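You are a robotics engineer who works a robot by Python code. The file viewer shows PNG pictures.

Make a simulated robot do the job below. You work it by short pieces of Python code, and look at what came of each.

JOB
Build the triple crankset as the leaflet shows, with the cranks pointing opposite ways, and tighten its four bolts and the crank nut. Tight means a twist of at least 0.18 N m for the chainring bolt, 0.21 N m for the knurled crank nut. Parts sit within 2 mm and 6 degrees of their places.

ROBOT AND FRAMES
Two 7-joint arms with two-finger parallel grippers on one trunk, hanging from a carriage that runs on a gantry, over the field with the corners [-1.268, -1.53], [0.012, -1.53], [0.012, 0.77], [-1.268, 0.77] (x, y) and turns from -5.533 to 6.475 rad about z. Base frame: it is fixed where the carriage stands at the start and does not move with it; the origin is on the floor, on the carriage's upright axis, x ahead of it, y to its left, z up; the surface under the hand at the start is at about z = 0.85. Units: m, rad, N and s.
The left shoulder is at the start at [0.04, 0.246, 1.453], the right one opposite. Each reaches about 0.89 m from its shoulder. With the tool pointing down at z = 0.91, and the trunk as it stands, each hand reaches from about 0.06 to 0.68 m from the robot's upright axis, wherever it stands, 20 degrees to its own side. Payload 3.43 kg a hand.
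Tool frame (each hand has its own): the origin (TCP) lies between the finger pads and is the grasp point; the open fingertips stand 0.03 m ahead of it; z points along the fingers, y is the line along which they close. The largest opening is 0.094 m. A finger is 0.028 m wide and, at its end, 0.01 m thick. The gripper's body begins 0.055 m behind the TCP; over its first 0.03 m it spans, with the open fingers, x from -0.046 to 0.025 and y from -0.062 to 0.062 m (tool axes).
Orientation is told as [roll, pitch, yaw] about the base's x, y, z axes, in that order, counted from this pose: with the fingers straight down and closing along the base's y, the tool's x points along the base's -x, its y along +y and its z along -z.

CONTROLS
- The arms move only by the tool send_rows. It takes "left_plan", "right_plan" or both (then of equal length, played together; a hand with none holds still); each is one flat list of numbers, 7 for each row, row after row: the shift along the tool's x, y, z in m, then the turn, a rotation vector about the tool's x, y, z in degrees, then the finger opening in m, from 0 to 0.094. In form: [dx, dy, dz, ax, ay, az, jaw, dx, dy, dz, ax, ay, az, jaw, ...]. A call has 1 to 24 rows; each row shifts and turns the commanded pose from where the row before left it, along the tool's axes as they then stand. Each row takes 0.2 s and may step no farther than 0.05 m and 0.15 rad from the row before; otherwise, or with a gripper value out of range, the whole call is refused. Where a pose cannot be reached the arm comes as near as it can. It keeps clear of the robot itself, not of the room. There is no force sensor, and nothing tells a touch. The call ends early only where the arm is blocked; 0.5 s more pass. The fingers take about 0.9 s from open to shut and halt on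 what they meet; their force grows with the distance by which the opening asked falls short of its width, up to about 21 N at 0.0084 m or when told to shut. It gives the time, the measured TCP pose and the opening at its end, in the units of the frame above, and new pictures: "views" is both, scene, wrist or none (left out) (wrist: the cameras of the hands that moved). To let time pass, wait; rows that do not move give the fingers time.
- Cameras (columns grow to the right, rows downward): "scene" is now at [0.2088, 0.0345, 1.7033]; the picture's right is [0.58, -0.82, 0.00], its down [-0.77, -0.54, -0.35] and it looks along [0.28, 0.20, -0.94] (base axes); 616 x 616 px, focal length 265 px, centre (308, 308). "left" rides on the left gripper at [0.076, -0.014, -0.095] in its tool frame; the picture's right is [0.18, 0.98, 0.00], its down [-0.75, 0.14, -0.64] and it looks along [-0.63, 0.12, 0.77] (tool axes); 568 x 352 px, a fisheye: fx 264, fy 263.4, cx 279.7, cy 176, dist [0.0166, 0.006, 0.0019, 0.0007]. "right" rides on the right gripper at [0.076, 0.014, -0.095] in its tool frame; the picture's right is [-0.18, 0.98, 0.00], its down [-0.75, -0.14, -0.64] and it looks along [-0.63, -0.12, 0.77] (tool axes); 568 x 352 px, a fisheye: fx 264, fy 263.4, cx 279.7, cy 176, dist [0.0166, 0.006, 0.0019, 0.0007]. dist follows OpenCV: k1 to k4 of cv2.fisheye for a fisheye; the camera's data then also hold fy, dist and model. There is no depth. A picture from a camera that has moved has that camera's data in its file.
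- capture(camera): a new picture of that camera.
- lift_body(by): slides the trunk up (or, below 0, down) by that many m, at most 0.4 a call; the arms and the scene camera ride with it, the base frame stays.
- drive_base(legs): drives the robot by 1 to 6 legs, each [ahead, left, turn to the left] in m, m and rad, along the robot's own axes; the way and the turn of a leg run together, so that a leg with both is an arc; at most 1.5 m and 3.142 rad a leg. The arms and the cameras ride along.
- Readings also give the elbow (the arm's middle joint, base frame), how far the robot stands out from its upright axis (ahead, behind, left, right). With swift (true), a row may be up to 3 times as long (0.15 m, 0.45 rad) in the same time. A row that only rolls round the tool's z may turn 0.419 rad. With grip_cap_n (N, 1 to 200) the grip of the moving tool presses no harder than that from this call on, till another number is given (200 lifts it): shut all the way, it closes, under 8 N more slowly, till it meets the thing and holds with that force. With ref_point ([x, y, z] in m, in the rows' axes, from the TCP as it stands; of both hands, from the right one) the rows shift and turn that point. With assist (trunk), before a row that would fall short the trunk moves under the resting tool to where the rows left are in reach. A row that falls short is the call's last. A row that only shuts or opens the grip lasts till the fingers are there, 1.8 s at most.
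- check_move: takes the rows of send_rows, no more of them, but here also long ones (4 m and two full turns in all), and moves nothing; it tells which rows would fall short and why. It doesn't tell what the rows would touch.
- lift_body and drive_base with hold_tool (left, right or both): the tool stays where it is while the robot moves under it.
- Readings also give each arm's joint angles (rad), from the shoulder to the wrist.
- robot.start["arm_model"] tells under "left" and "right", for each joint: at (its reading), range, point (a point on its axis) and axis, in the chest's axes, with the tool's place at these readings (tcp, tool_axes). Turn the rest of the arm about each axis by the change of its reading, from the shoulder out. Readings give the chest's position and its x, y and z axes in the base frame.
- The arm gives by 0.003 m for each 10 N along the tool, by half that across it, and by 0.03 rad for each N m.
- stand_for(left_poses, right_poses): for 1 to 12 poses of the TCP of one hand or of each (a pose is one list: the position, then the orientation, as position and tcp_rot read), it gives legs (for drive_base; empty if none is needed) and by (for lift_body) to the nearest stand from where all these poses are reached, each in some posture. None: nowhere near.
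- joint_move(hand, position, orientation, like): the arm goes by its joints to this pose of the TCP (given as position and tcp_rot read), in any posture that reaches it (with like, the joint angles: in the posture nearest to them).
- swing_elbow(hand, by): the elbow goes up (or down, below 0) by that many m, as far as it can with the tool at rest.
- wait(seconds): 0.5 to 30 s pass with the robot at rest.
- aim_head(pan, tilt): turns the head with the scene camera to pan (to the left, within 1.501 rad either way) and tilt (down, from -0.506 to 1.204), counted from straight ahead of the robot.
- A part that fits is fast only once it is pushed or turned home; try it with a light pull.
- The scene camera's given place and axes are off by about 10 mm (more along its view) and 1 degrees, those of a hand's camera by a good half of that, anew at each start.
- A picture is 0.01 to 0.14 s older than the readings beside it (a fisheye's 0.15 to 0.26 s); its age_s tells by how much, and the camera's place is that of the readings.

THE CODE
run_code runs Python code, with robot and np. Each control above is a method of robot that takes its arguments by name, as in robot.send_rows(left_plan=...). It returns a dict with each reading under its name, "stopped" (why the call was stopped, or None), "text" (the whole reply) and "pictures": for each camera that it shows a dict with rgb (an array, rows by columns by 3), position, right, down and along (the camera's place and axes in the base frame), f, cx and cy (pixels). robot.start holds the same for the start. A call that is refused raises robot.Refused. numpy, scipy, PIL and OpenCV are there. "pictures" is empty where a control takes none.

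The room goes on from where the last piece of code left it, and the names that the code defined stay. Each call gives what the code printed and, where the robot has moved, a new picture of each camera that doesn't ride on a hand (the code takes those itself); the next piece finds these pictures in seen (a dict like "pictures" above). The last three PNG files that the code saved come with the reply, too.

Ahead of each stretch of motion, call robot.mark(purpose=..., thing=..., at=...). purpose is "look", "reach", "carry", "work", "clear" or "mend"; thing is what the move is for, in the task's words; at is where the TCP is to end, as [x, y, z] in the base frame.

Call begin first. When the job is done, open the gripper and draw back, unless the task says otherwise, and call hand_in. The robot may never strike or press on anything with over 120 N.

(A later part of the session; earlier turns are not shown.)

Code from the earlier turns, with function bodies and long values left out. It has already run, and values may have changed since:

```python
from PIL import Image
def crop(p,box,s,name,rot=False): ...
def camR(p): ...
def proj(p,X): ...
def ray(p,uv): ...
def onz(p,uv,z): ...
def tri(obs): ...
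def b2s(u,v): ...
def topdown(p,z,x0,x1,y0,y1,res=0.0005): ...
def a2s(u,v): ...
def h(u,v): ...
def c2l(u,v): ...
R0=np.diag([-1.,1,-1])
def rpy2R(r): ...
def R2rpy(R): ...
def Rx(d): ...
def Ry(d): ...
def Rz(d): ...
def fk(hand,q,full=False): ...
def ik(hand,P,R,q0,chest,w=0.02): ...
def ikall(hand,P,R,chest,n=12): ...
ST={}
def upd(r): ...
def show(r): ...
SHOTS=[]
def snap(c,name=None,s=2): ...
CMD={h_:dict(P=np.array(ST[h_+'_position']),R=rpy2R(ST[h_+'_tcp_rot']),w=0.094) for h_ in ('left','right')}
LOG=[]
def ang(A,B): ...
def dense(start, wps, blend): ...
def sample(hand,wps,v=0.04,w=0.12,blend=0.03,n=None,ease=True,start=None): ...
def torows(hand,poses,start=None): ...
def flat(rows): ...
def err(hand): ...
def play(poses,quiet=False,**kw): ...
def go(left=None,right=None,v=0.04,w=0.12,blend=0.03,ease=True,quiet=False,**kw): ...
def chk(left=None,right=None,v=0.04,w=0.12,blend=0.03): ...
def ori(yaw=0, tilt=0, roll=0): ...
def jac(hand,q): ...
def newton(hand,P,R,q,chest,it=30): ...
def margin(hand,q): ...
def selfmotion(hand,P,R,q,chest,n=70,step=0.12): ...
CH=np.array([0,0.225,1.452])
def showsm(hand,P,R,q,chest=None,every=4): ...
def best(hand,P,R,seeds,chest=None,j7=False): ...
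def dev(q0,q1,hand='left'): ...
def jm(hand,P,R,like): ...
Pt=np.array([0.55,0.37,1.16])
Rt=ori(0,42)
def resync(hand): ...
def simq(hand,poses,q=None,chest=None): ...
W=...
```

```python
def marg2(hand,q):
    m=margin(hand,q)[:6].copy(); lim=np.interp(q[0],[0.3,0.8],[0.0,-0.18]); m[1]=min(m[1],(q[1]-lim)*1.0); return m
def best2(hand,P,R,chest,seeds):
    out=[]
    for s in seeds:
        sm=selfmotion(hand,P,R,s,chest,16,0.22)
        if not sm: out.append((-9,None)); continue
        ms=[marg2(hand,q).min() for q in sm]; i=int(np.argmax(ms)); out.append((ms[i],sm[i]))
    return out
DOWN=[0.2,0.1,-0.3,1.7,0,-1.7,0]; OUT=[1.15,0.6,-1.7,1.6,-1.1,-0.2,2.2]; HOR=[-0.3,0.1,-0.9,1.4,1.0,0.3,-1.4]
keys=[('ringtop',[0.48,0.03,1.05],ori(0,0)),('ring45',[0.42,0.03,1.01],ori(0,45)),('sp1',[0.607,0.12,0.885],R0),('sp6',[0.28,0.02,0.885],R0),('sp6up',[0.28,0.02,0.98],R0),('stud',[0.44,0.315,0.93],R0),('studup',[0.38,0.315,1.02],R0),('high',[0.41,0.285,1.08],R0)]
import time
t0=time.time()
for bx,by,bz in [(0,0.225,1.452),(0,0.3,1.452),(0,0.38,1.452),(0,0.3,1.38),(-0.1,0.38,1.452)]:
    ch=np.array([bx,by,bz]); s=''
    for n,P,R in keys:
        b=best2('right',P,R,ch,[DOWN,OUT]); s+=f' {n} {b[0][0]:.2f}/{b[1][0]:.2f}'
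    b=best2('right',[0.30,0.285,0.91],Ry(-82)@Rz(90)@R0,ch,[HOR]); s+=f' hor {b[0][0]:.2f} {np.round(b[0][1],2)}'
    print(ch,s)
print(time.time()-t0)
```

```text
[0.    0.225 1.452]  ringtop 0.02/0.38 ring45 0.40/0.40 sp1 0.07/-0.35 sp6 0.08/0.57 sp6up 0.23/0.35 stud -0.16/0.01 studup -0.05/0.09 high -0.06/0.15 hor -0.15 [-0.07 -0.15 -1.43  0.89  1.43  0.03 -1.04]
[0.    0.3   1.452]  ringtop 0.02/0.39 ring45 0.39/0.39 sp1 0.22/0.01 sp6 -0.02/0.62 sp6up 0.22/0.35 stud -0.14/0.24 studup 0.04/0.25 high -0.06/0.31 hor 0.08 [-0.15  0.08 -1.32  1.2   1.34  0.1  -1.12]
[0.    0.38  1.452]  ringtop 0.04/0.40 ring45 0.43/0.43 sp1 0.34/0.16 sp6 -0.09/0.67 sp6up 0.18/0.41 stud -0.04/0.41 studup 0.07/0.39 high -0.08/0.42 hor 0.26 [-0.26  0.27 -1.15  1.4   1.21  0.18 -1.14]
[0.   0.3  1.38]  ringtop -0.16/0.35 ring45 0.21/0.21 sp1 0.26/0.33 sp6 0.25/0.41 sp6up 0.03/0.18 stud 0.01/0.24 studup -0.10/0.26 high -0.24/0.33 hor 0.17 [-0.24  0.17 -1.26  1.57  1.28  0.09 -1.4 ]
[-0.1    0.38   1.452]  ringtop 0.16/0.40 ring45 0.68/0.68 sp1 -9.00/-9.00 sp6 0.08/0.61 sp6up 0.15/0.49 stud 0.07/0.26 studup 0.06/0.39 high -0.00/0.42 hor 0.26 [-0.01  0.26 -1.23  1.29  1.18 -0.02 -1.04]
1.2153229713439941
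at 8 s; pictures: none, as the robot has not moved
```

```python
qr=np.array(ST['right_joint angles']); ql=np.array(ST['left_joint angles'])
for Pt,Rt in [([0.45,-0.10,1.16],ori(0,25)),([0.45,-0.10,1.16],ori(40,25))]:
    Pt=np.array(Pt)
    m,qt=best2('right',Pt,Rt,CH,[OUT])[0]; print(m,qt)
    for t in np.linspace(0,1,9):
        p,r,pts=fk('right',qr+(qt-qr)*t,True); print(np.round(p+CH,3),np.round(r[:,2],2),np.round(pts[3]+CH,2))
Pt=np.array([0.55,0.37,1.16]); Rt=ori(0,42)
m,qt=best2('left',Pt,Rt,CH,[[1.4,0.7,-1.6,2,-1.1,-0.9,2.6]])[0]; print(m,qt)
for t in np.linspace(0,1,9):
    p,r,pts=fk('left',ql+(qt-ql)*t,True); print(np.round(p+CH,3),np.round(r[:,2],2),np.round(pts[3]+CH,2))
```

```text
0.3090227650147943 [ 1.6993  1.2382 -1.8849  2.2042 -1.1179 -0.4282  2.4533]
[0.636 0.142 1.166] [-0.  0. -1.] [0.3  0.05 1.25]
[0.703 0.101 1.267] [ 0.44 -0.18 -0.88] [0.33 0.   1.27]
[0.732 0.091 1.359] [ 0.75 -0.25 -0.62] [ 0.34 -0.06  1.3 ]
[0.731 0.099 1.411] [ 0.9  -0.18 -0.38] [ 0.35 -0.11  1.34]
[0.713 0.102 1.411] [ 0.96 -0.06 -0.29] [ 0.34 -0.16  1.37]
[0.682 0.081 1.367] [ 0.94  0.04 -0.35] [ 0.32 -0.22  1.41]
[0.634 0.03  1.298] [ 0.85  0.07 -0.52] [ 0.28 -0.26  1.43]
[ 0.557 -0.038  1.224] [ 0.68  0.04 -0.73] [ 0.23 -0.3   1.45]
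[ 0.45 -0.1   1.16] [ 0.42  0.   -0.91] [ 0.18 -0.33  1.46]
0.41655973365162025 [ 1.439   1.3599 -1.591   2.0967 -1.017  -0.1035  1.5593]
[0.636 0.142 1.166] [-0.  0. -1.] [0.3  0.05 1.25]
[0.707 0.084 1.245] [ 0.42 -0.16 -0.89] [ 0.32 -0.01  1.26]
[0.745 0.056 1.324] [ 0.72 -0.22 -0.65] [ 0.33 -0.07  1.29]
[0.752 0.05  1.374] [ 0.89 -0.15 -0.44] [ 0.33 -0.13  1.31]
[0.736 0.049 1.38 ] [ 0.94 -0.01 -0.34] [ 0.32 -0.19  1.34]
[0.702 0.035 1.344] [ 0.91  0.13 -0.41] [ 0.29 -0.24  1.37]
[ 0.646 -0.002  1.283] [ 0.79  0.21 -0.57] [ 0.25 -0.28  1.4 ]
[ 0.562 -0.053  1.215] [ 0.6   0.24 -0.77] [ 0.2  -0.32  1.42]
[ 0.45 -0.1   1.16] [ 0.32  0.27 -0.91] [ 0.14 -0.35  1.44]
0.4864053709124747 [ 1.7442  0.5766 -2.0449  1.9748 -0.9797 -0.7241  2.8602]
[0.48  0.614 1.154] [ 0.56 -0.25 -0.79] [0.1  0.81 1.47]
[0.464 0.642 1.132] [ 0.57 -0.2  -0.8 ] [0.07 0.81 1.43]
[0.459 0.621 1.103] [ 0.56 -0.21 -0.8 ] [0.06 0.8  1.39]
[0.468 0.562 1.082] [ 0.54 -0.27 -0.8 ] [0.09 0.79 1.34]
[0.481 0.482 1.077] [ 0.5  -0.34 -0.8 ] [0.14 0.77 1.32]
[0.491 0.405 1.087] [ 0.47 -0.36 -0.81] [0.2  0.74 1.32]
[0.499 0.353 1.102] [ 0.47 -0.32 -0.83] [0.26 0.71 1.35]
[0.515 0.34  1.122] [ 0.53 -0.19 -0.82] [0.31 0.67 1.41]
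[0.55 0.37 1.16] [ 0.67 -0.   -0.74] [0.34 0.63 1.49]
at 8 s; pictures: none, as the robot has not moved
```

```python
W=[([0.60,0.03,1.16],ori(0,10,-15)),([0.46,-0.09,1.16],ori(0,30,-15))]
chk(right=W); print(np.round(simq('right',sample('right',W)),2))
```

```text
9 every row is in reach
[[ 0.77 -0.17 -0.17  1.22 -0.15 -1.99  0.38]
 [ 0.7  -0.09 -0.22  1.35 -0.18 -2.    0.4 ]
 [ 0.64  0.   -0.25  1.47 -0.21 -2.    0.42]
 [ 0.55  0.08 -0.26  1.62 -0.23 -2.    0.43]
 [ 0.44  0.13 -0.22  1.79 -0.23 -1.98  0.42]
 [ 0.32  0.18 -0.17  1.95 -0.24 -1.94  0.4 ]
 [ 0.19  0.22 -0.11  2.09 -0.23 -1.88  0.38]
 [ 0.06  0.24 -0.03  2.22 -0.23 -1.8   0.35]
 [ 0.    0.25  0.01  2.26 -0.22 -1.76  0.33]]
at 8 s; pictures: scene
```

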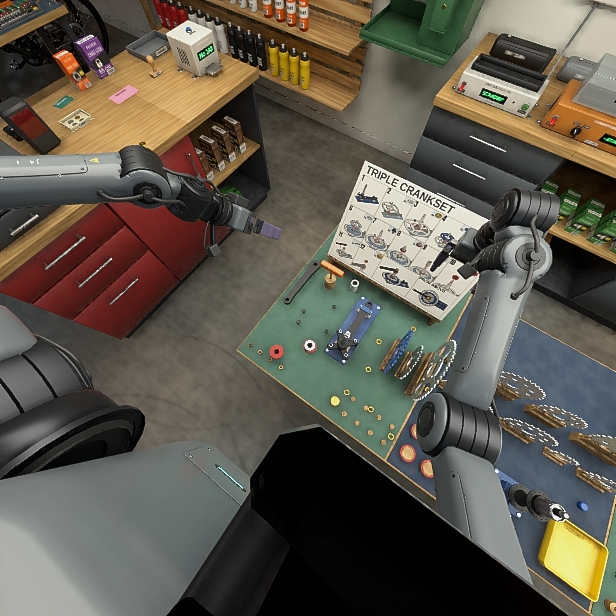

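```python
robot.mark(purpose='reach',thing='large chainring',at=[0.46,0.035,1.16])
go(right=W)
r=upd(robot.drive_base(legs=[[0,0.125,0]])); print(r['text'])
resync('left');resync('right')
a=snap('right','a.png',2.5); s2=snap('scene')
```

```text
!! ["right joints allow a turn about the tool's z of: [3.316, 0.0]", "stopped in row 1 (right hand): the arm was blocked (arm near the robot's body); the commanded pose is now the measured one"]
STOPPED stopped in row 1 (right hand): the arm was blocked (arm near the robot's body); the commanded pose is now the measured one
right t 8.5 P [0.6357, 0.145, 1.1671] w 0.094 err mm [175.7 235.    7.1] deg [14.61 29.85  4.09] q [0.817, -0.213, -0.126, 1.124, -0.136, -1.963, 0.367] chest z 1.4522
time: 10.0
left_position: [0.4774, 0.7457, 1.1559]
left_tcp_rot: [-0.332, -0.578, 0.138]
left_width: 0.0939
left_joint angles: [-0.756, 1.688, 0.394, 2.053, -0.548, -0.133, 2.061]
left_elbow: [0.0946, 0.9366, 1.4703]
right_position: [0.6367, 0.2728, 1.1678]
right_tcp_rot: [0.0, 0.0, 0.003]
right_width: 0.094
right_joint angles: [0.817, -0.211, -0.126, 1.124, -0.136, -1.963, 0.367]
right_elbow: [0.3031, 0.1849, 1.2488]
trunk travel left (down, up): [-0.766, 0.015]
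robot x, y, heading: [-0.0014, 0.3572, -0.002]
stands out: [0.686, 0.094, 0.654, 0.314]
chest position: [-0.0006, 0.3551, 1.452]
chest axes: [[1.0, 0.0033, 0.0], [-0.0033, 1.0, 0.0], [0.0, 0.0, 1.0]]
head pan, tilt: [0.616, 1.218]
shot 7 right
shot 8 scene
at 10 s; pictures: scene, a.png
```

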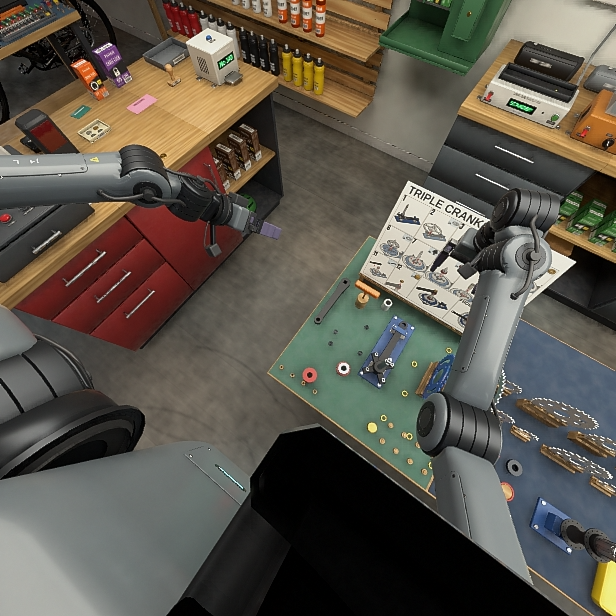

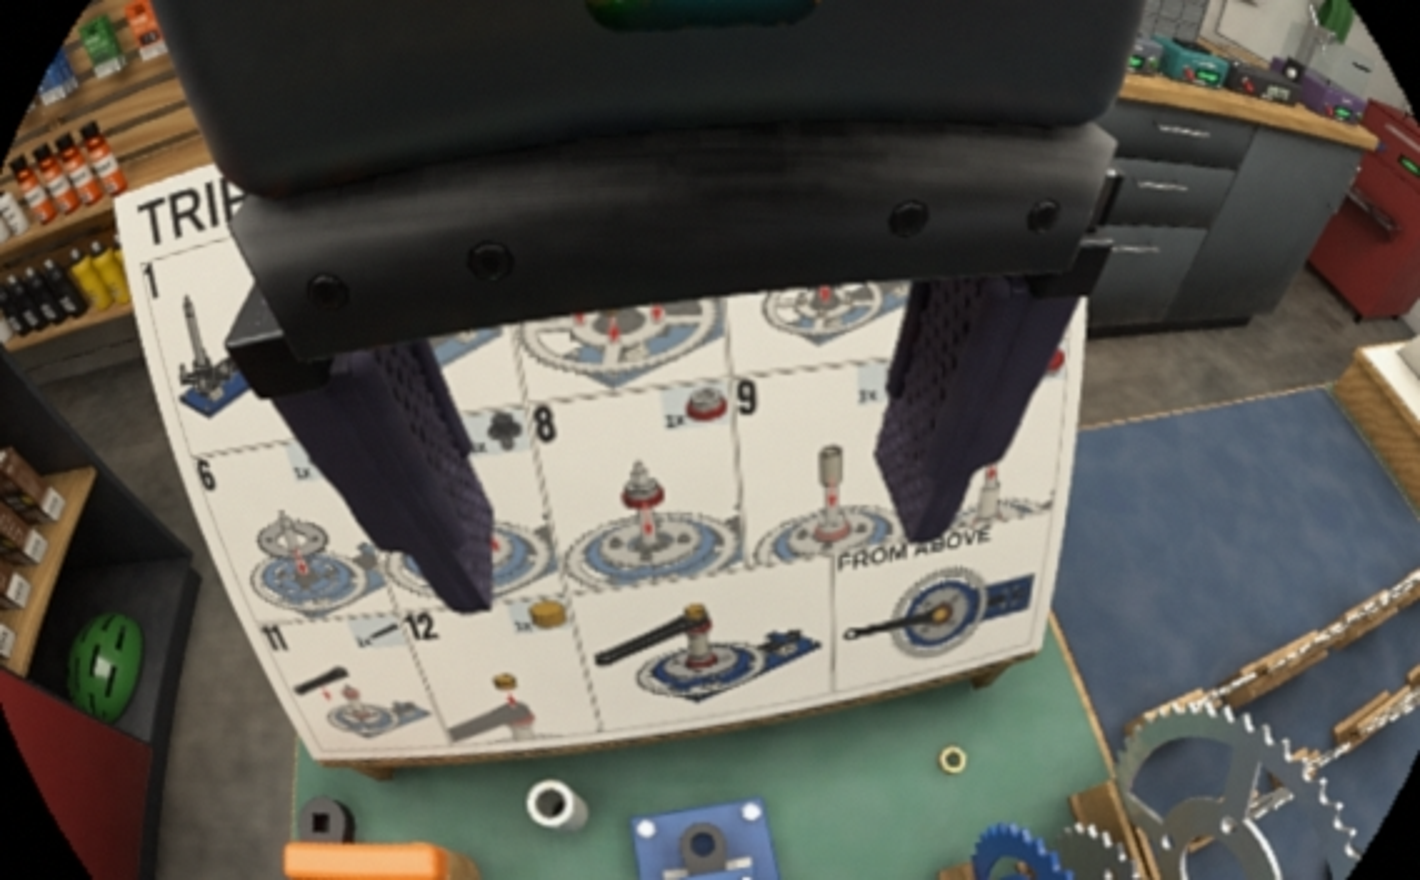

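```python
class Stop(Exception): pass
_play=play
def play(poses,quiet=False,allow=False,**kw):
    r=_play(poses,quiet,**kw)
    if r['stopped'] or 'short' in r['text']:
        for h_ in poses: resync(h_)
        if not allow: raise Stop(r['stopped'])
    return r
CH=np.array([0,0.355,1.452])
def jposes(hand,qs,jaw=None):
    q0=np.array(ST[hand+'_joint angles']); p0,r0=fk(hand,q0); out=[]
    for q in qs:
        p,r=fk(hand,q); out.append((CMD[hand]['P']+p-p0, r@r0.T@CMD[hand]['R'], CMD[hand]['w'] if jaw is None else jaw))
    return out
qr=np.array(ST['right_joint angles'])
from scipy.interpolate import CubicSpline
knots=np.array([qr,qr+[0.0,0.12,-0.05,0.03,0,0.02,0.03],[0.72,0.15,-0.35,1.45,-0.2,-1.93,0.45],[0.45,0.38,-0.45,1.95,-0.25,-1.88,0.65],[0.25,0.5,-0.5,2.2,-0.3,-1.8,0.85]])
qs=CubicSpline([0,2,5,8,11],knots,bc_type='natural')(np.arange(1,12))
PS=jposes('right',qs)
for p,r,j in PS: print(np.round(p,3),np.round(np.degrees(R2rpy(r))))
print(robot.check_move(right_plan=flat(torows('right',PS)))['text'])
print(np.round(torows('right',PS),3))
```

```text
[0.645 0.241 1.166] [-3. -1. -3.]
[0.652 0.208 1.168] [-6. -4. -4.]
[0.655 0.176 1.175] [-10.  -7.  -4.]
[0.652 0.148 1.185] [-16. -11.  -3.]
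[0.64  0.127 1.193] [-20. -16.  -0.]
[0.617 0.115 1.196] [-24. -21.   2.]
[0.587 0.112 1.195] [-26. -26.   3.]
[0.555 0.116 1.192] [-26. -30.   5.]
[0.527 0.122 1.186] [-26. -33.   6.]
[0.504 0.129 1.177] [-24. -35.   7.]
[0.483 0.136 1.167] [-23. -36.   7.]
every row is in reach
[[-0.008 -0.032  0.002  2.625 -1.234  2.801  0.094]
 [-0.008 -0.032 -0.     3.33  -2.07   1.918  0.094]
 [-0.006 -0.033 -0.004  4.469 -3.435  0.348  0.094]
 [-0.    -0.03  -0.005  4.948 -4.454 -0.627  0.094]
 [ 0.009 -0.023 -0.003  4.369 -5.095 -0.629  0.094]
 [ 0.021 -0.014 -0.004  2.817 -5.471  0.185  0.094]
 [ 0.029 -0.006 -0.009  1.091 -5.305  0.602  0.094]
 [ 0.03   0.    -0.012 -0.324 -4.39   0.583  0.094]
 [ 0.027  0.004 -0.011 -1.087 -2.934  0.381  0.094]
 [ 0.023  0.007 -0.008 -1.432 -1.776  0.334  0.094]
 [ 0.022  0.007 -0.007 -1.664 -1.107  0.359  0.094]]
at 10 s; pictures: scene
```

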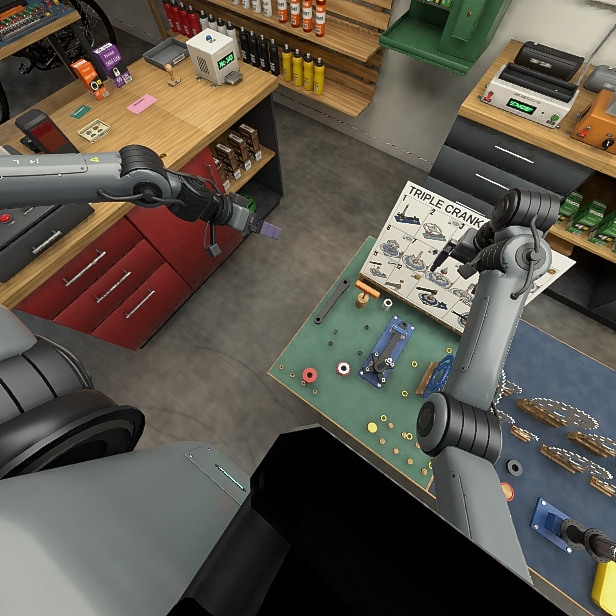

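```python
robot.mark(purpose='reach',thing='large chainring',at=[0.483,0.136,1.167])
play({'right':PS})
a=snap('right','a.png',2.5)
```

```text
!! ["right joints allow a turn about the tool's z of: [2.443, -0.698]"]
right t 13.2 P [0.4798, 0.1363, 1.1667] w 0.094 err mm [-3.7 -0.1 -0.1] deg [ 0.13 -0.04 -0.14] q [0.272, 0.545, -0.56, 2.211, -0.187, -1.805, 0.806] chest z 1.4534
shot 9 right
at 13 s; pictures: scene, a.png
```

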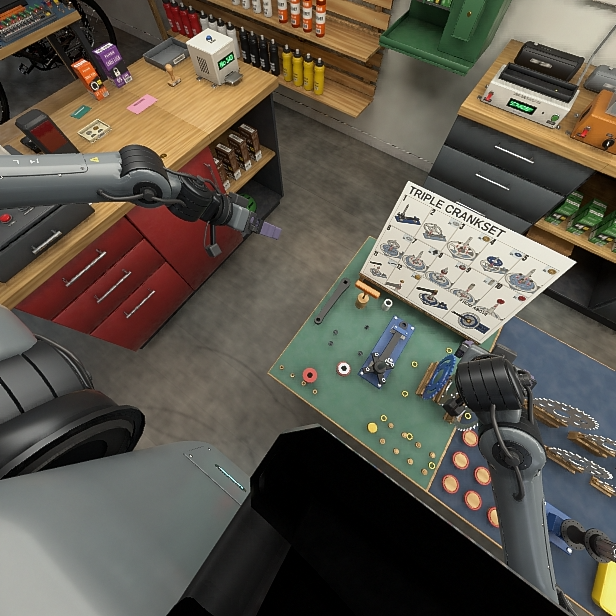

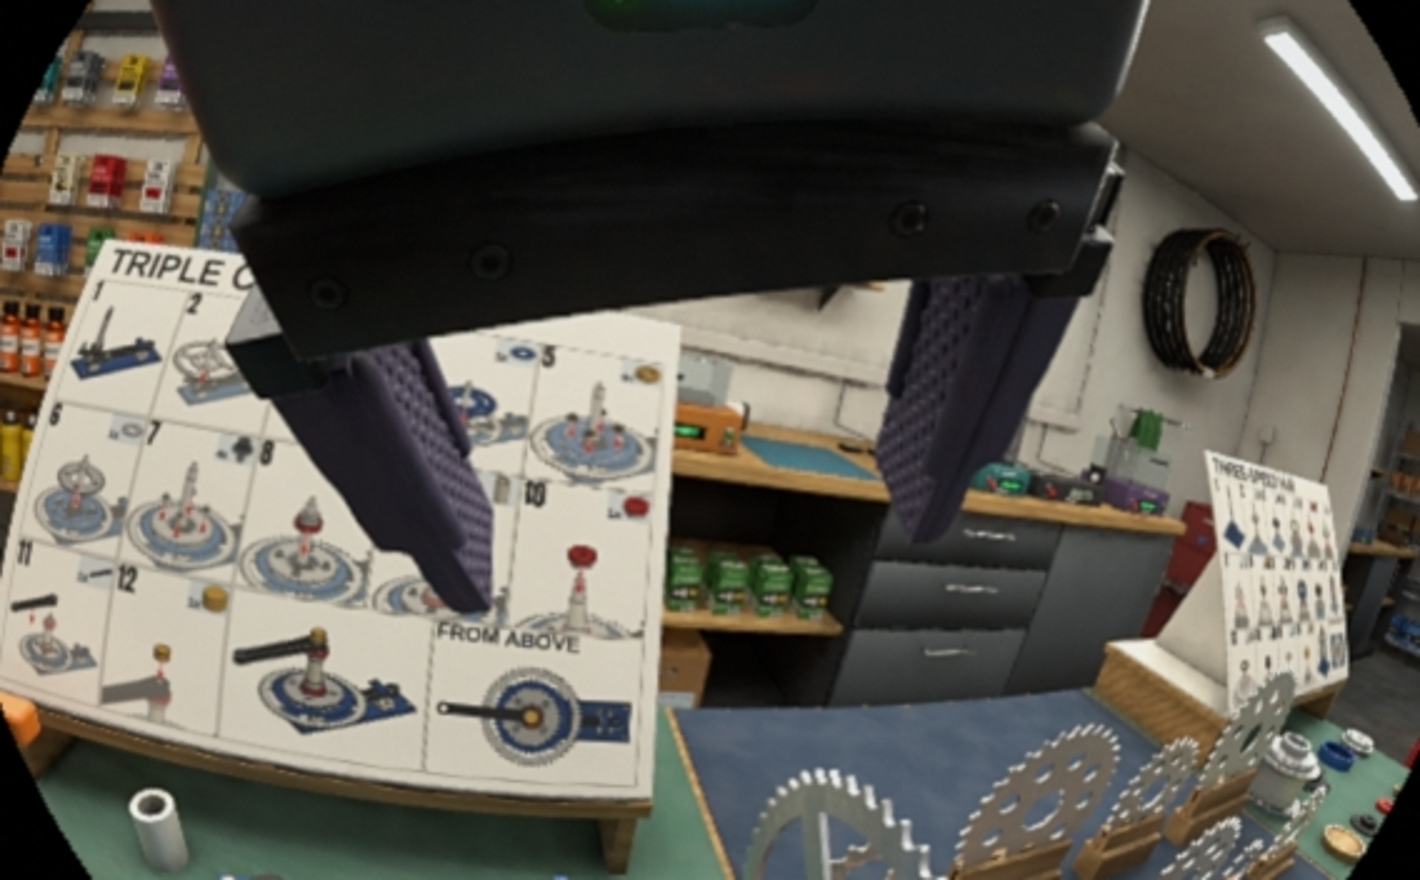

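```python
import re
def jm(hand,P,R,like):
    r=upd(robot.joint_move(hand=hand,position=[float(x) for x in P],orientation=[float(x) for x in R2rpy(R)],like=[float(x) for x in like]))
    CMD[hand]=dict(P=np.array(P,float),R=R,w=CMD[hand]['w']); LOG.append((dict(ST),{k:dict(v) for k,v in CMD.items()}))
    e,a_=err(hand); print(hand,'t',ST['time'],'P',ST[hand+'_position'],'err mm',np.round(e,1),'deg',np.round(a_,2),'q',ST[hand+'_joint angles'],'chest z',ST['chest position'][2])
    if r['stopped']: resync(hand); raise Stop(r['stopped'])
    return r
Pt=np.array([0.60,0.37,1.16]); Rt=ori(0,45)
ql=np.array(ST['left_joint angles'])
m,qt=best2('left',Pt,Rt,CH,[[1.4,0.7,-1.6,2,-1.1,-0.9,2.6]])[0]; print(m,qt)
sm=selfmotion('left',Pt,Rt,qt,CH,40,0.2)
for q in sm[::2]:
    if marg2('left',q).min()>0: print(np.round(q,2),np.round(marg2('left',q).min(),2),np.round(fk('left',q,True)[2][3]+CH,2),np.round(dev(ql,q),2))
```

```text
0.4095913283591373 [ 0.8422  0.2296 -0.9081  1.6054 -1.0318 -1.354   1.9364]
[ 2.01 -0.12 -2.46  1.65 -0.74 -0.4   3.32] 0.06 [0.35 0.54 1.57] [0.2  1.05 0.6 ]
[ 1.87  0.04 -2.25  1.63 -0.9  -0.52  3.15] 0.22 [0.37 0.59 1.53] [0.14 1.04 0.6 ]
[ 1.71  0.16 -2.02  1.61 -1.03 -0.66  2.98] 0.34 [0.38 0.63 1.48] [0.13 1.03 0.6 ]
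[ 1.53  0.24 -1.77  1.59 -1.13 -0.81  2.81] 0.33 [0.38 0.65 1.43] [0.13 1.02 0.6 ]
[ 1.34  0.28 -1.52  1.57 -1.2  -0.96  2.64] 0.26 [0.37 0.66 1.38] [0.14 1.02 0.6 ]
[ 1.15  0.28 -1.27  1.56 -1.23 -1.11  2.45] 0.23 [0.35 0.67 1.32] [0.14 1.01 0.6 ]
[ 0.98  0.25 -1.05  1.57 -1.19 -1.26  2.22] 0.28 [0.33 0.66 1.28] [0.14 1.01 0.6 ]
[ 0.84  0.23 -0.91  1.61 -1.03 -1.35  1.94] 0.41 [0.3  0.65 1.24] [0.14 1.02 0.6 ]
[ 0.75  0.22 -0.84  1.64 -0.79 -1.41  1.65] 0.38 [0.28 0.65 1.22] [0.13 1.03 0.6 ]
[ 0.69  0.22 -0.83  1.68 -0.52 -1.43  1.37] 0.35 [0.27 0.65 1.21] [0.13 1.04 0.6 ]
[ 0.64  0.21 -0.85  1.69 -0.23 -1.44  1.1 ] 0.33 [0.26 0.65 1.2 ] [0.12 1.04 0.6 ]
[ 0.62  0.19 -0.87  1.7   0.06 -1.44  0.83] 0.31 [0.25 0.64 1.19] [0.12 1.05 0.61]
[ 0.6   0.16 -0.9   1.69  0.35 -1.44  0.56] 0.27 [0.25 0.63 1.18] [0.12 1.06 0.61]
[ 0.59  0.12 -0.92  1.66  0.64 -1.42  0.29] 0.22 [0.24 0.62 1.18] [0.12 1.06 0.61]
[ 0.57  0.04 -0.9   1.63  0.9  -1.39 -0.  ] 0.14 [0.24 0.59 1.18] [0.13 1.07 0.61]
[ 0.53 -0.06 -0.83  1.59  1.11 -1.32 -0.3 ] 0.02 [0.23 0.56 1.17] [0.13 1.07 0.61]
at 13 s; pictures: none, as the robot has not moved
```

```python
robot.mark(purpose='look',thing='leaflet',at=list(Pt))
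jm('left',Pt,Rt,[1.53,0.24,-1.77,1.59,-1.13,-0.81,2.81])
a=snap('left','a.png',2.5)
```

```text
left t 18.5 P [0.6, 0.3707, 1.1605] err mm [0.  0.7 0.5] deg [0.04 0.19 0.21] q [1.499, 0.241, -1.737, 1.574, -1.141, -0.822, 2.787] chest z 1.4538
shot 10 left
at 18 s; pictures: scene, a.png
```

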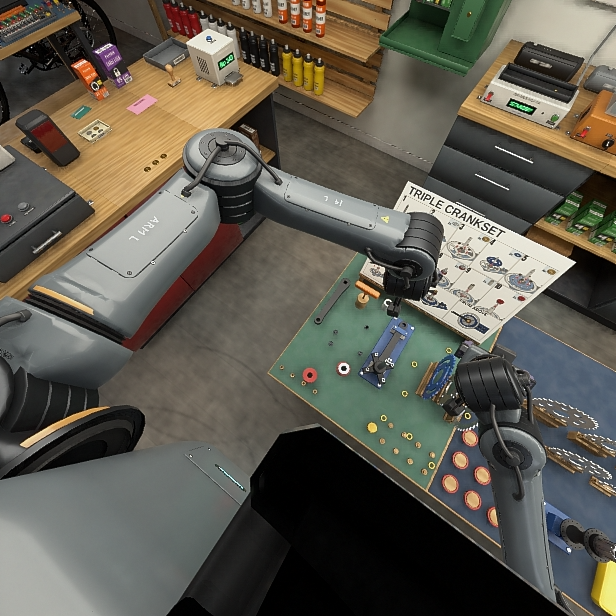

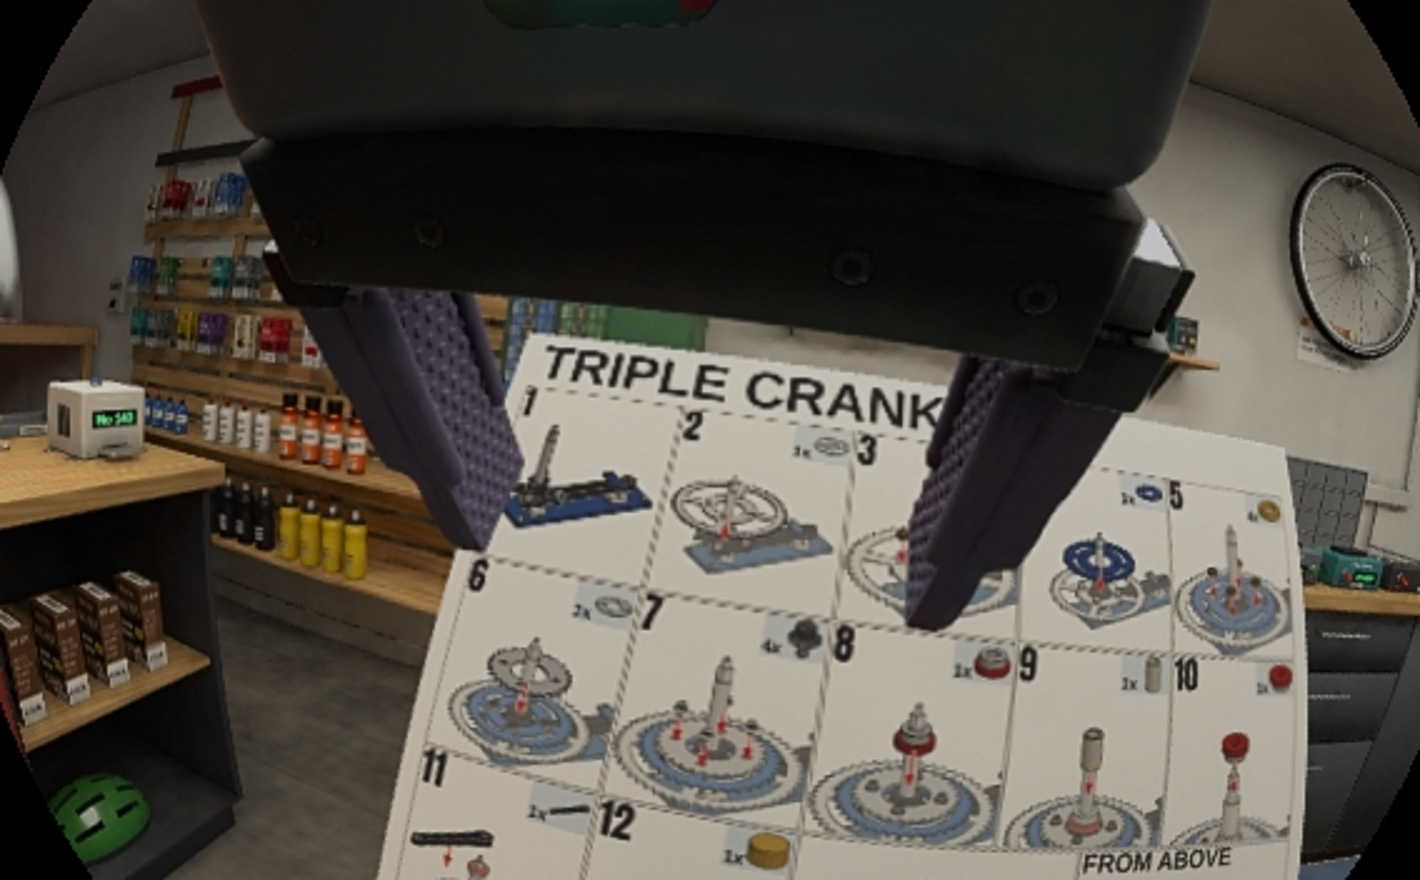

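```python
def rc(p,box,s,name,gain=1.0):
    # box in the coordinates of the 2.5x picture turned by 180 deg
    im=Image.fromarray(np.clip(p['rgb'].astype(float)*gain,0,255).astype(np.uint8)).rotate(180).crop([int(round(x/2.5)) for x in box])
    im.resize((int(im.width*s),int(im.height*s)),Image.BICUBIC).save(name)
rc(a,(480,380,1050,630),6,'a.png',1.3)
rc(a,(420,570,1050,860),5.5,'b.png',1.3)
rc(SHOTS[7],(440,290,1060,740),5.5,'c.png',1.1)
```

```text
at 18 s; pictures: a.png, b.png, c.png
```

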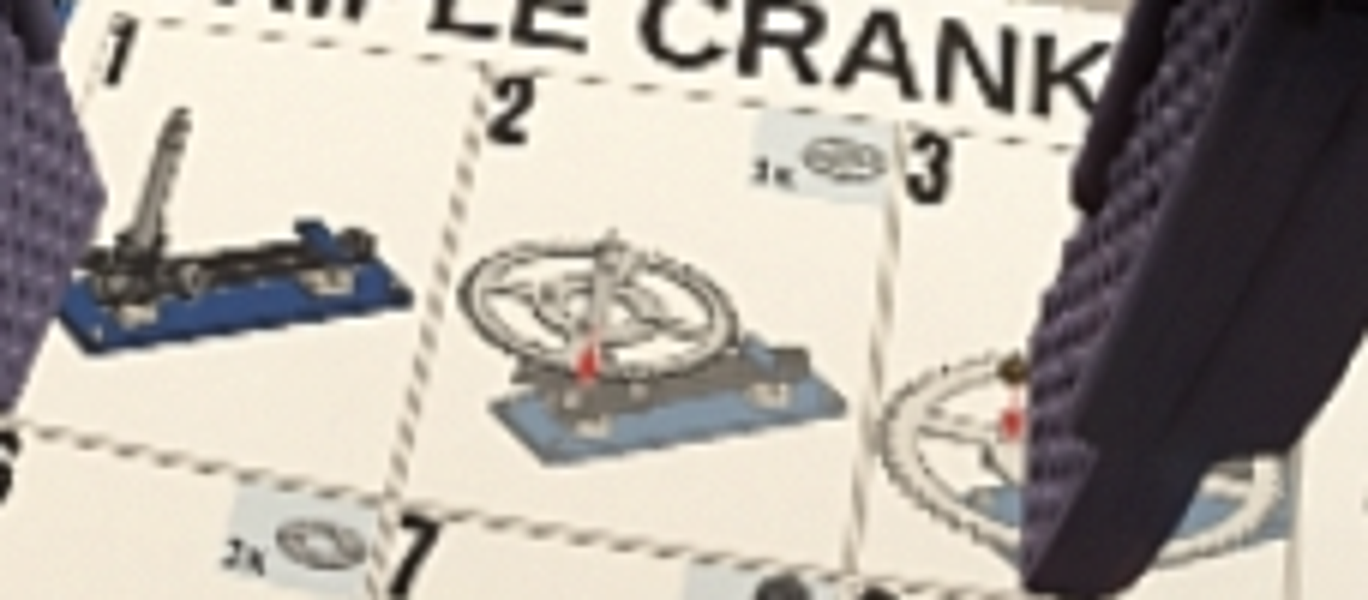

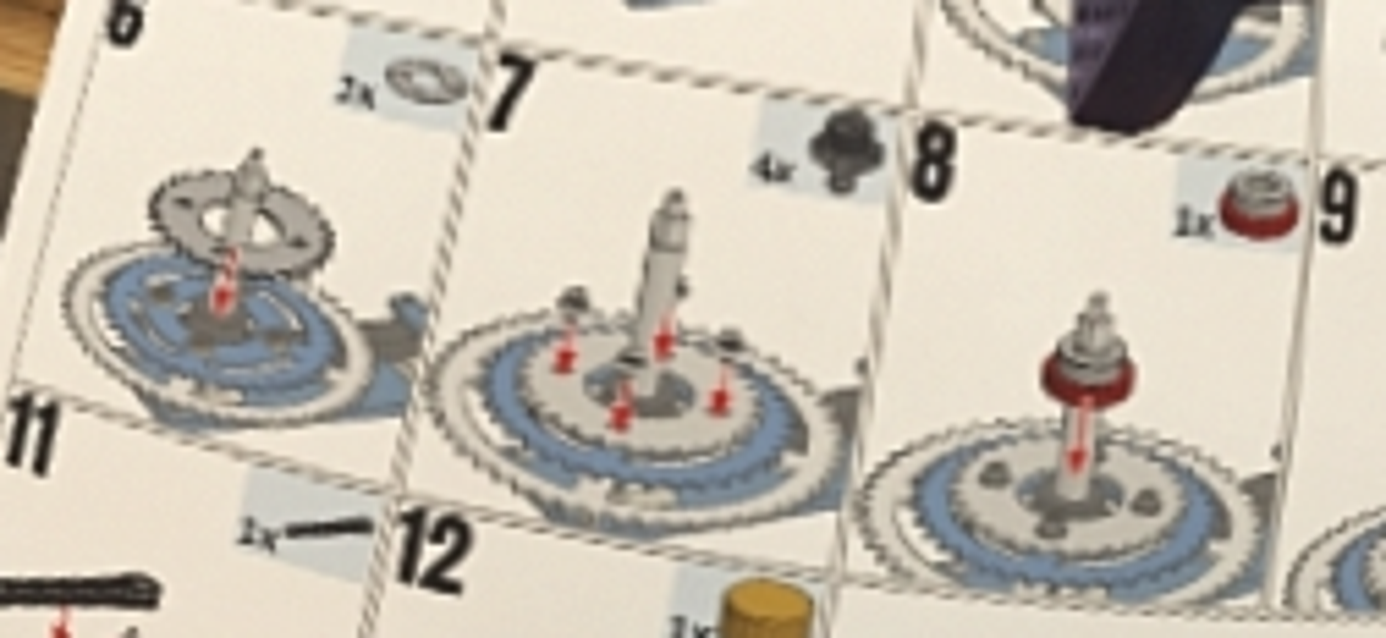

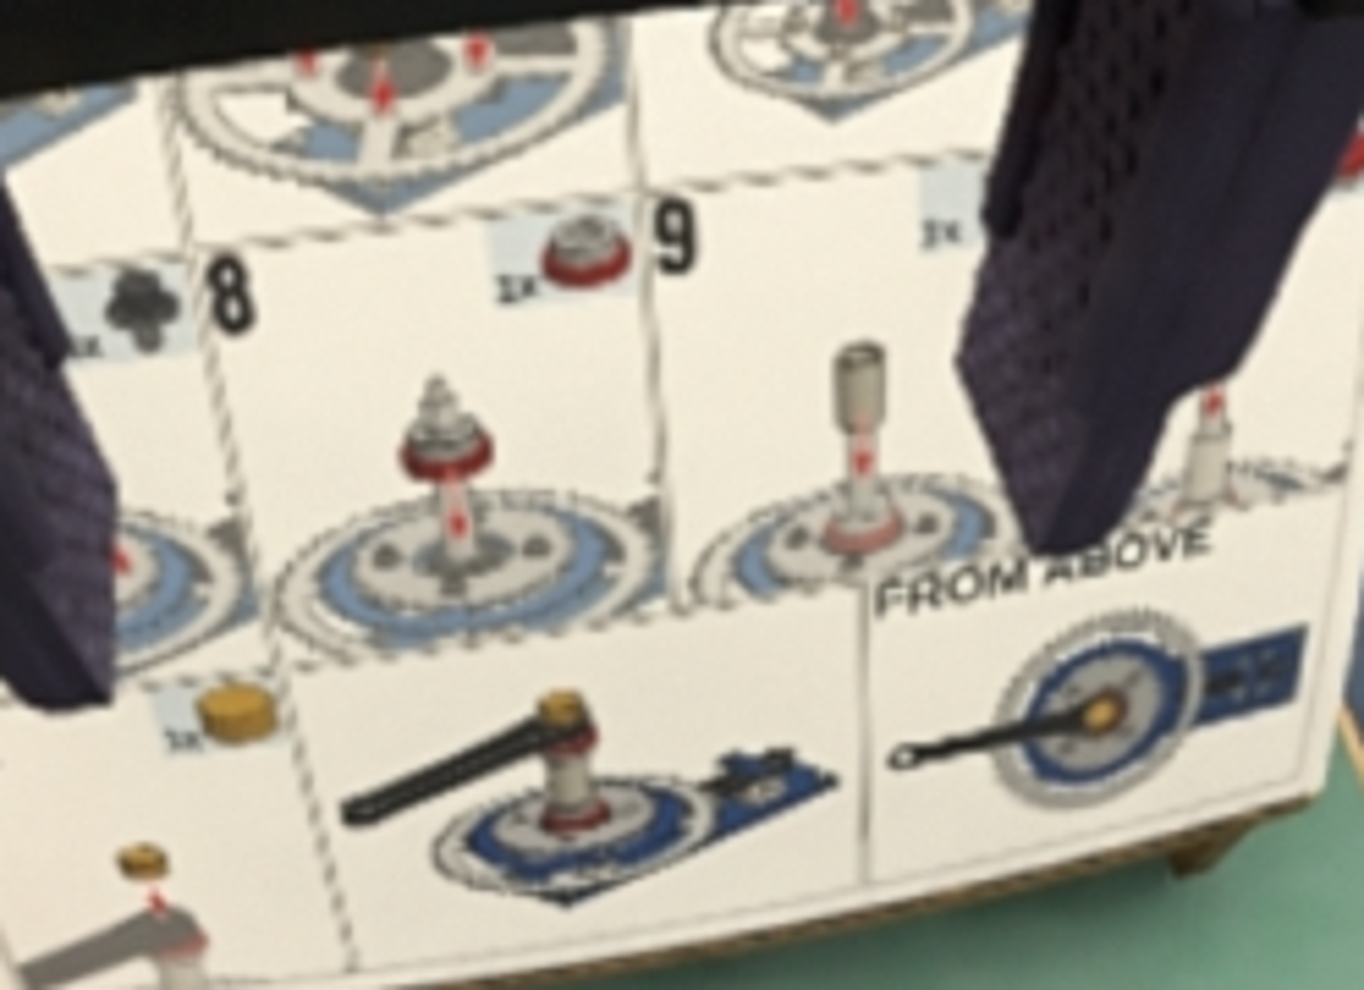

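```python
W1=[([0.40,0.36,1.07],ori(-20,0))]
W2=[([0.45,0.42,0.985],ori(-90,20))]
chk(left=W1+W2)
```

```text
19 every row is in reach
at 18 s; pictures: scene
```

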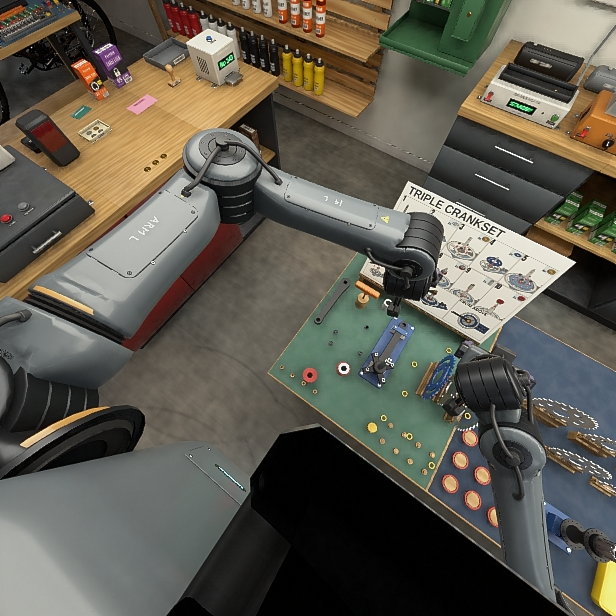

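```python
robot.mark(purpose='look',thing='crank fixture and its studs',at=[0.45,0.42,0.985])
go(left=[([0.38,0.37,1.075],ori(-20,0))])
a=snap('left','a.png',2.5)
```

```text
!! ["left joints allow a turn about the tool's z of: [6.109, -0.175]"]
left t 20.8 P [0.3808, 0.3709, 1.074] w 0.0939 err mm [ 0.8  0.9 -1. ] deg [0.   0.18 0.12] q [1.504, 0.211, -1.852, 1.81, -1.297, -0.129, 2.81] chest z 1.4529
shot 11 left
at 21 s; pictures: scene, a.png
```

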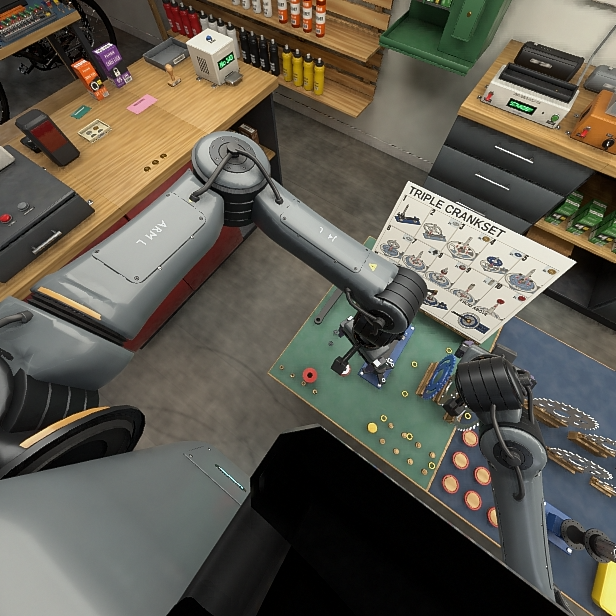

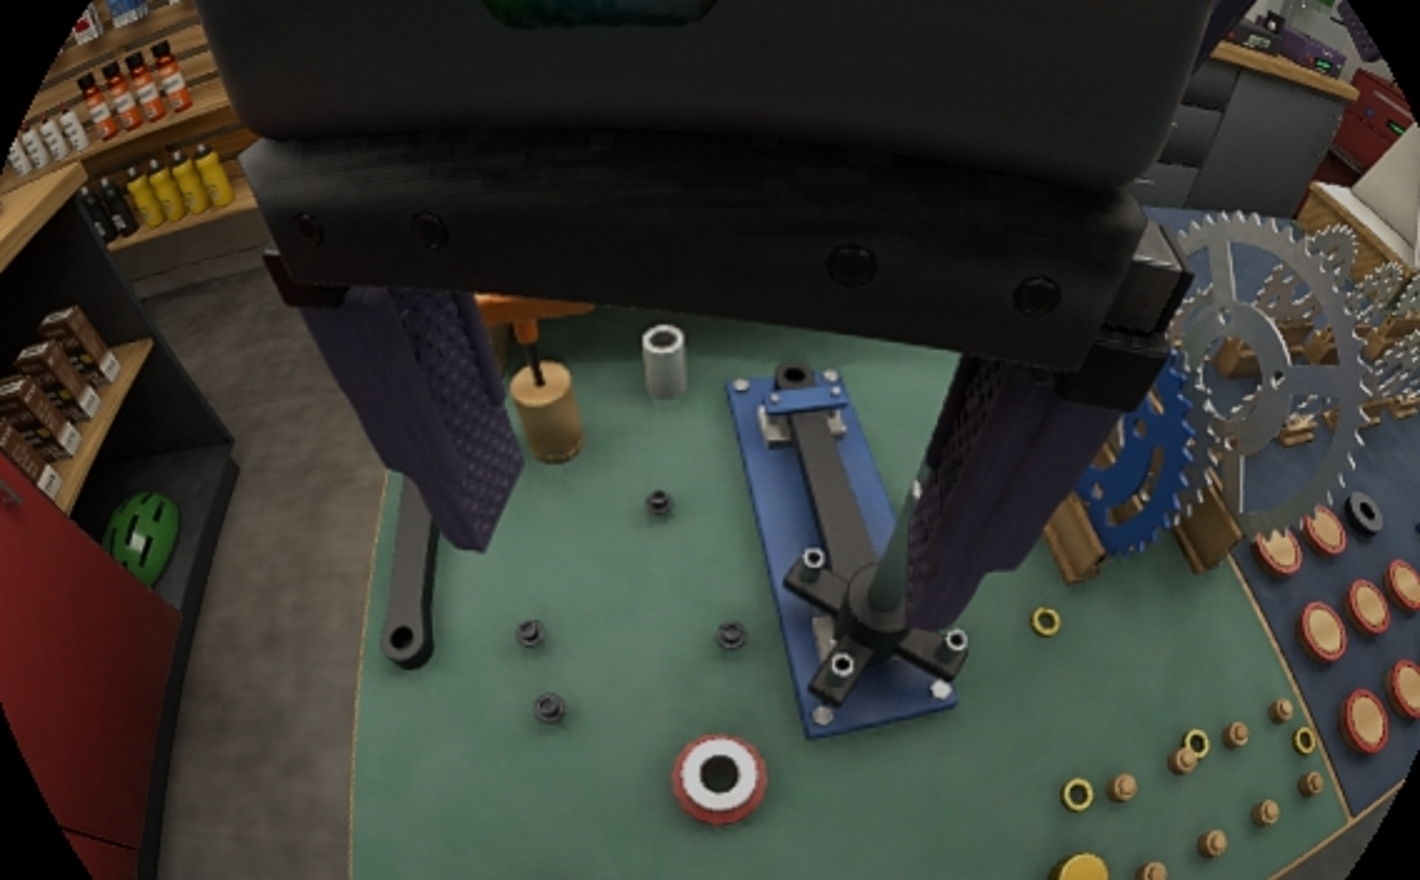

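```python
go(left=[([0.45,0.42,0.985],ori(-90,20))])
a=snap('left','a.png',2.5)
```

```text
!! ["left joints allow a turn about the tool's z of: [4.363, -2.094]"]
left t 24.3 P [0.4513, 0.42, 0.985] w 0.0939 err mm [1.3 0.  0. ] deg [-0.05 -0.11 -0.14] q [1.438, 0.443, -2.112, 1.621, -0.658, -0.005, 1.134] chest z 1.4548
shot 12 left
at 24 s; pictures: scene, a.png
```

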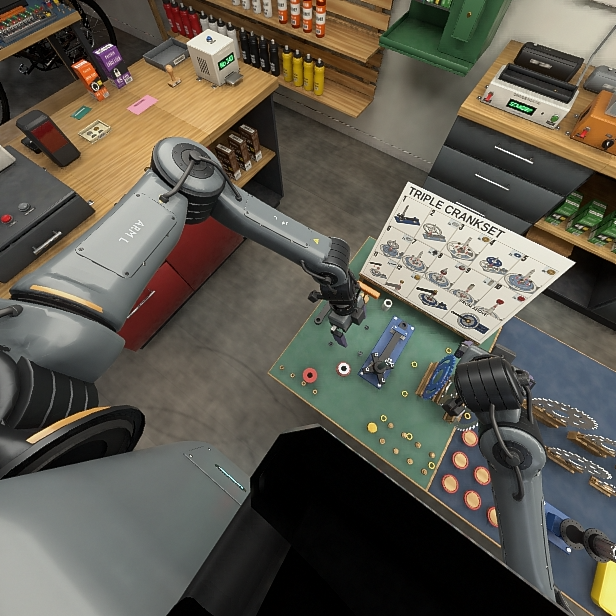

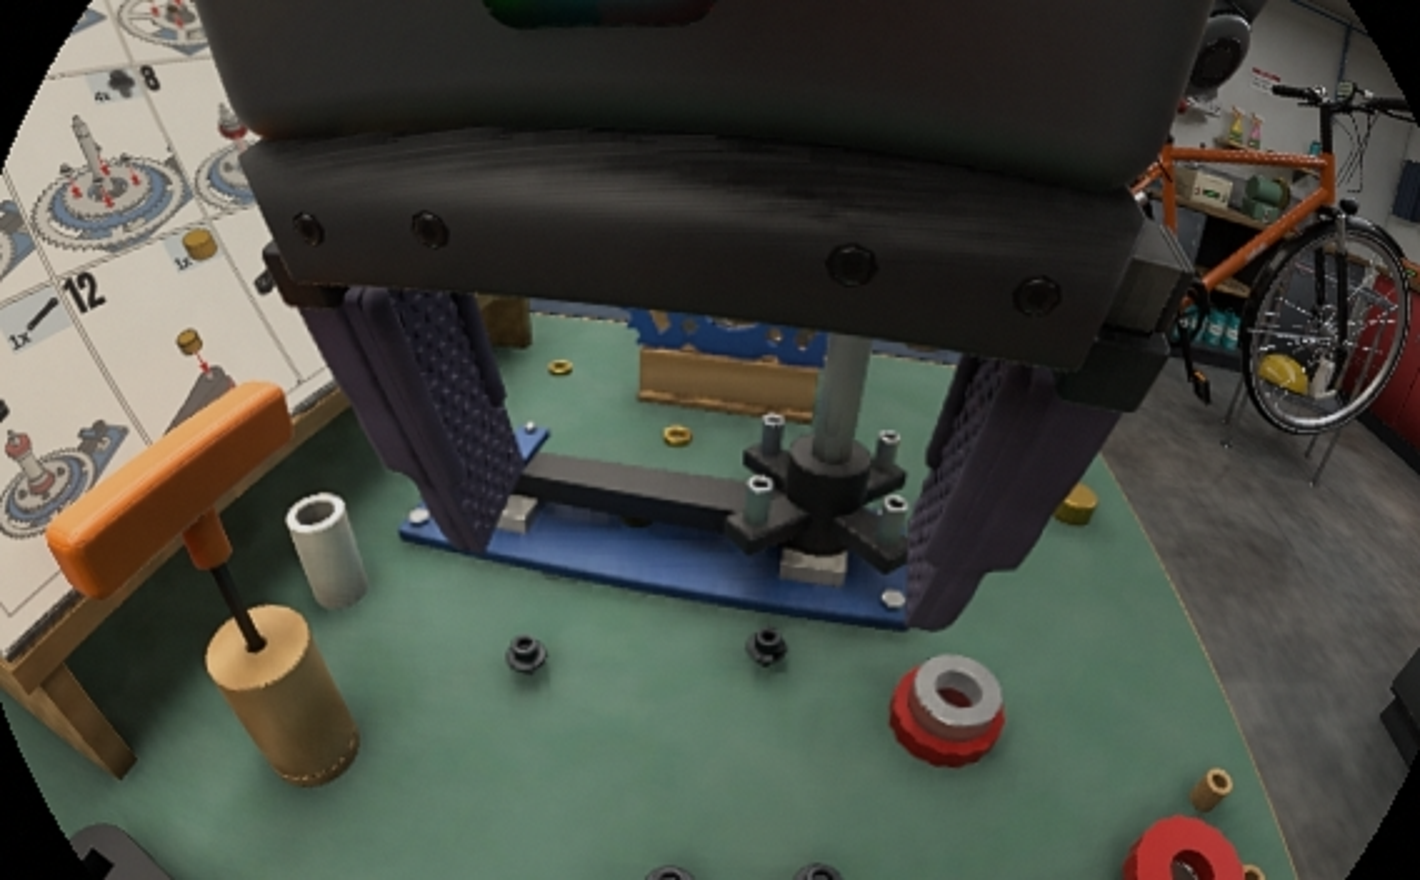

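```python
rc(a,(480,400,940,640),7.5,'a.png',1.8)
rc(a,(570,470,710,560),22,'b.png',3)
rc(SHOTS[11],(480,340,1000,760),6,'c.png',1.6)
```

```text
at 24 s; pictures: a.png, b.png, c.png
```

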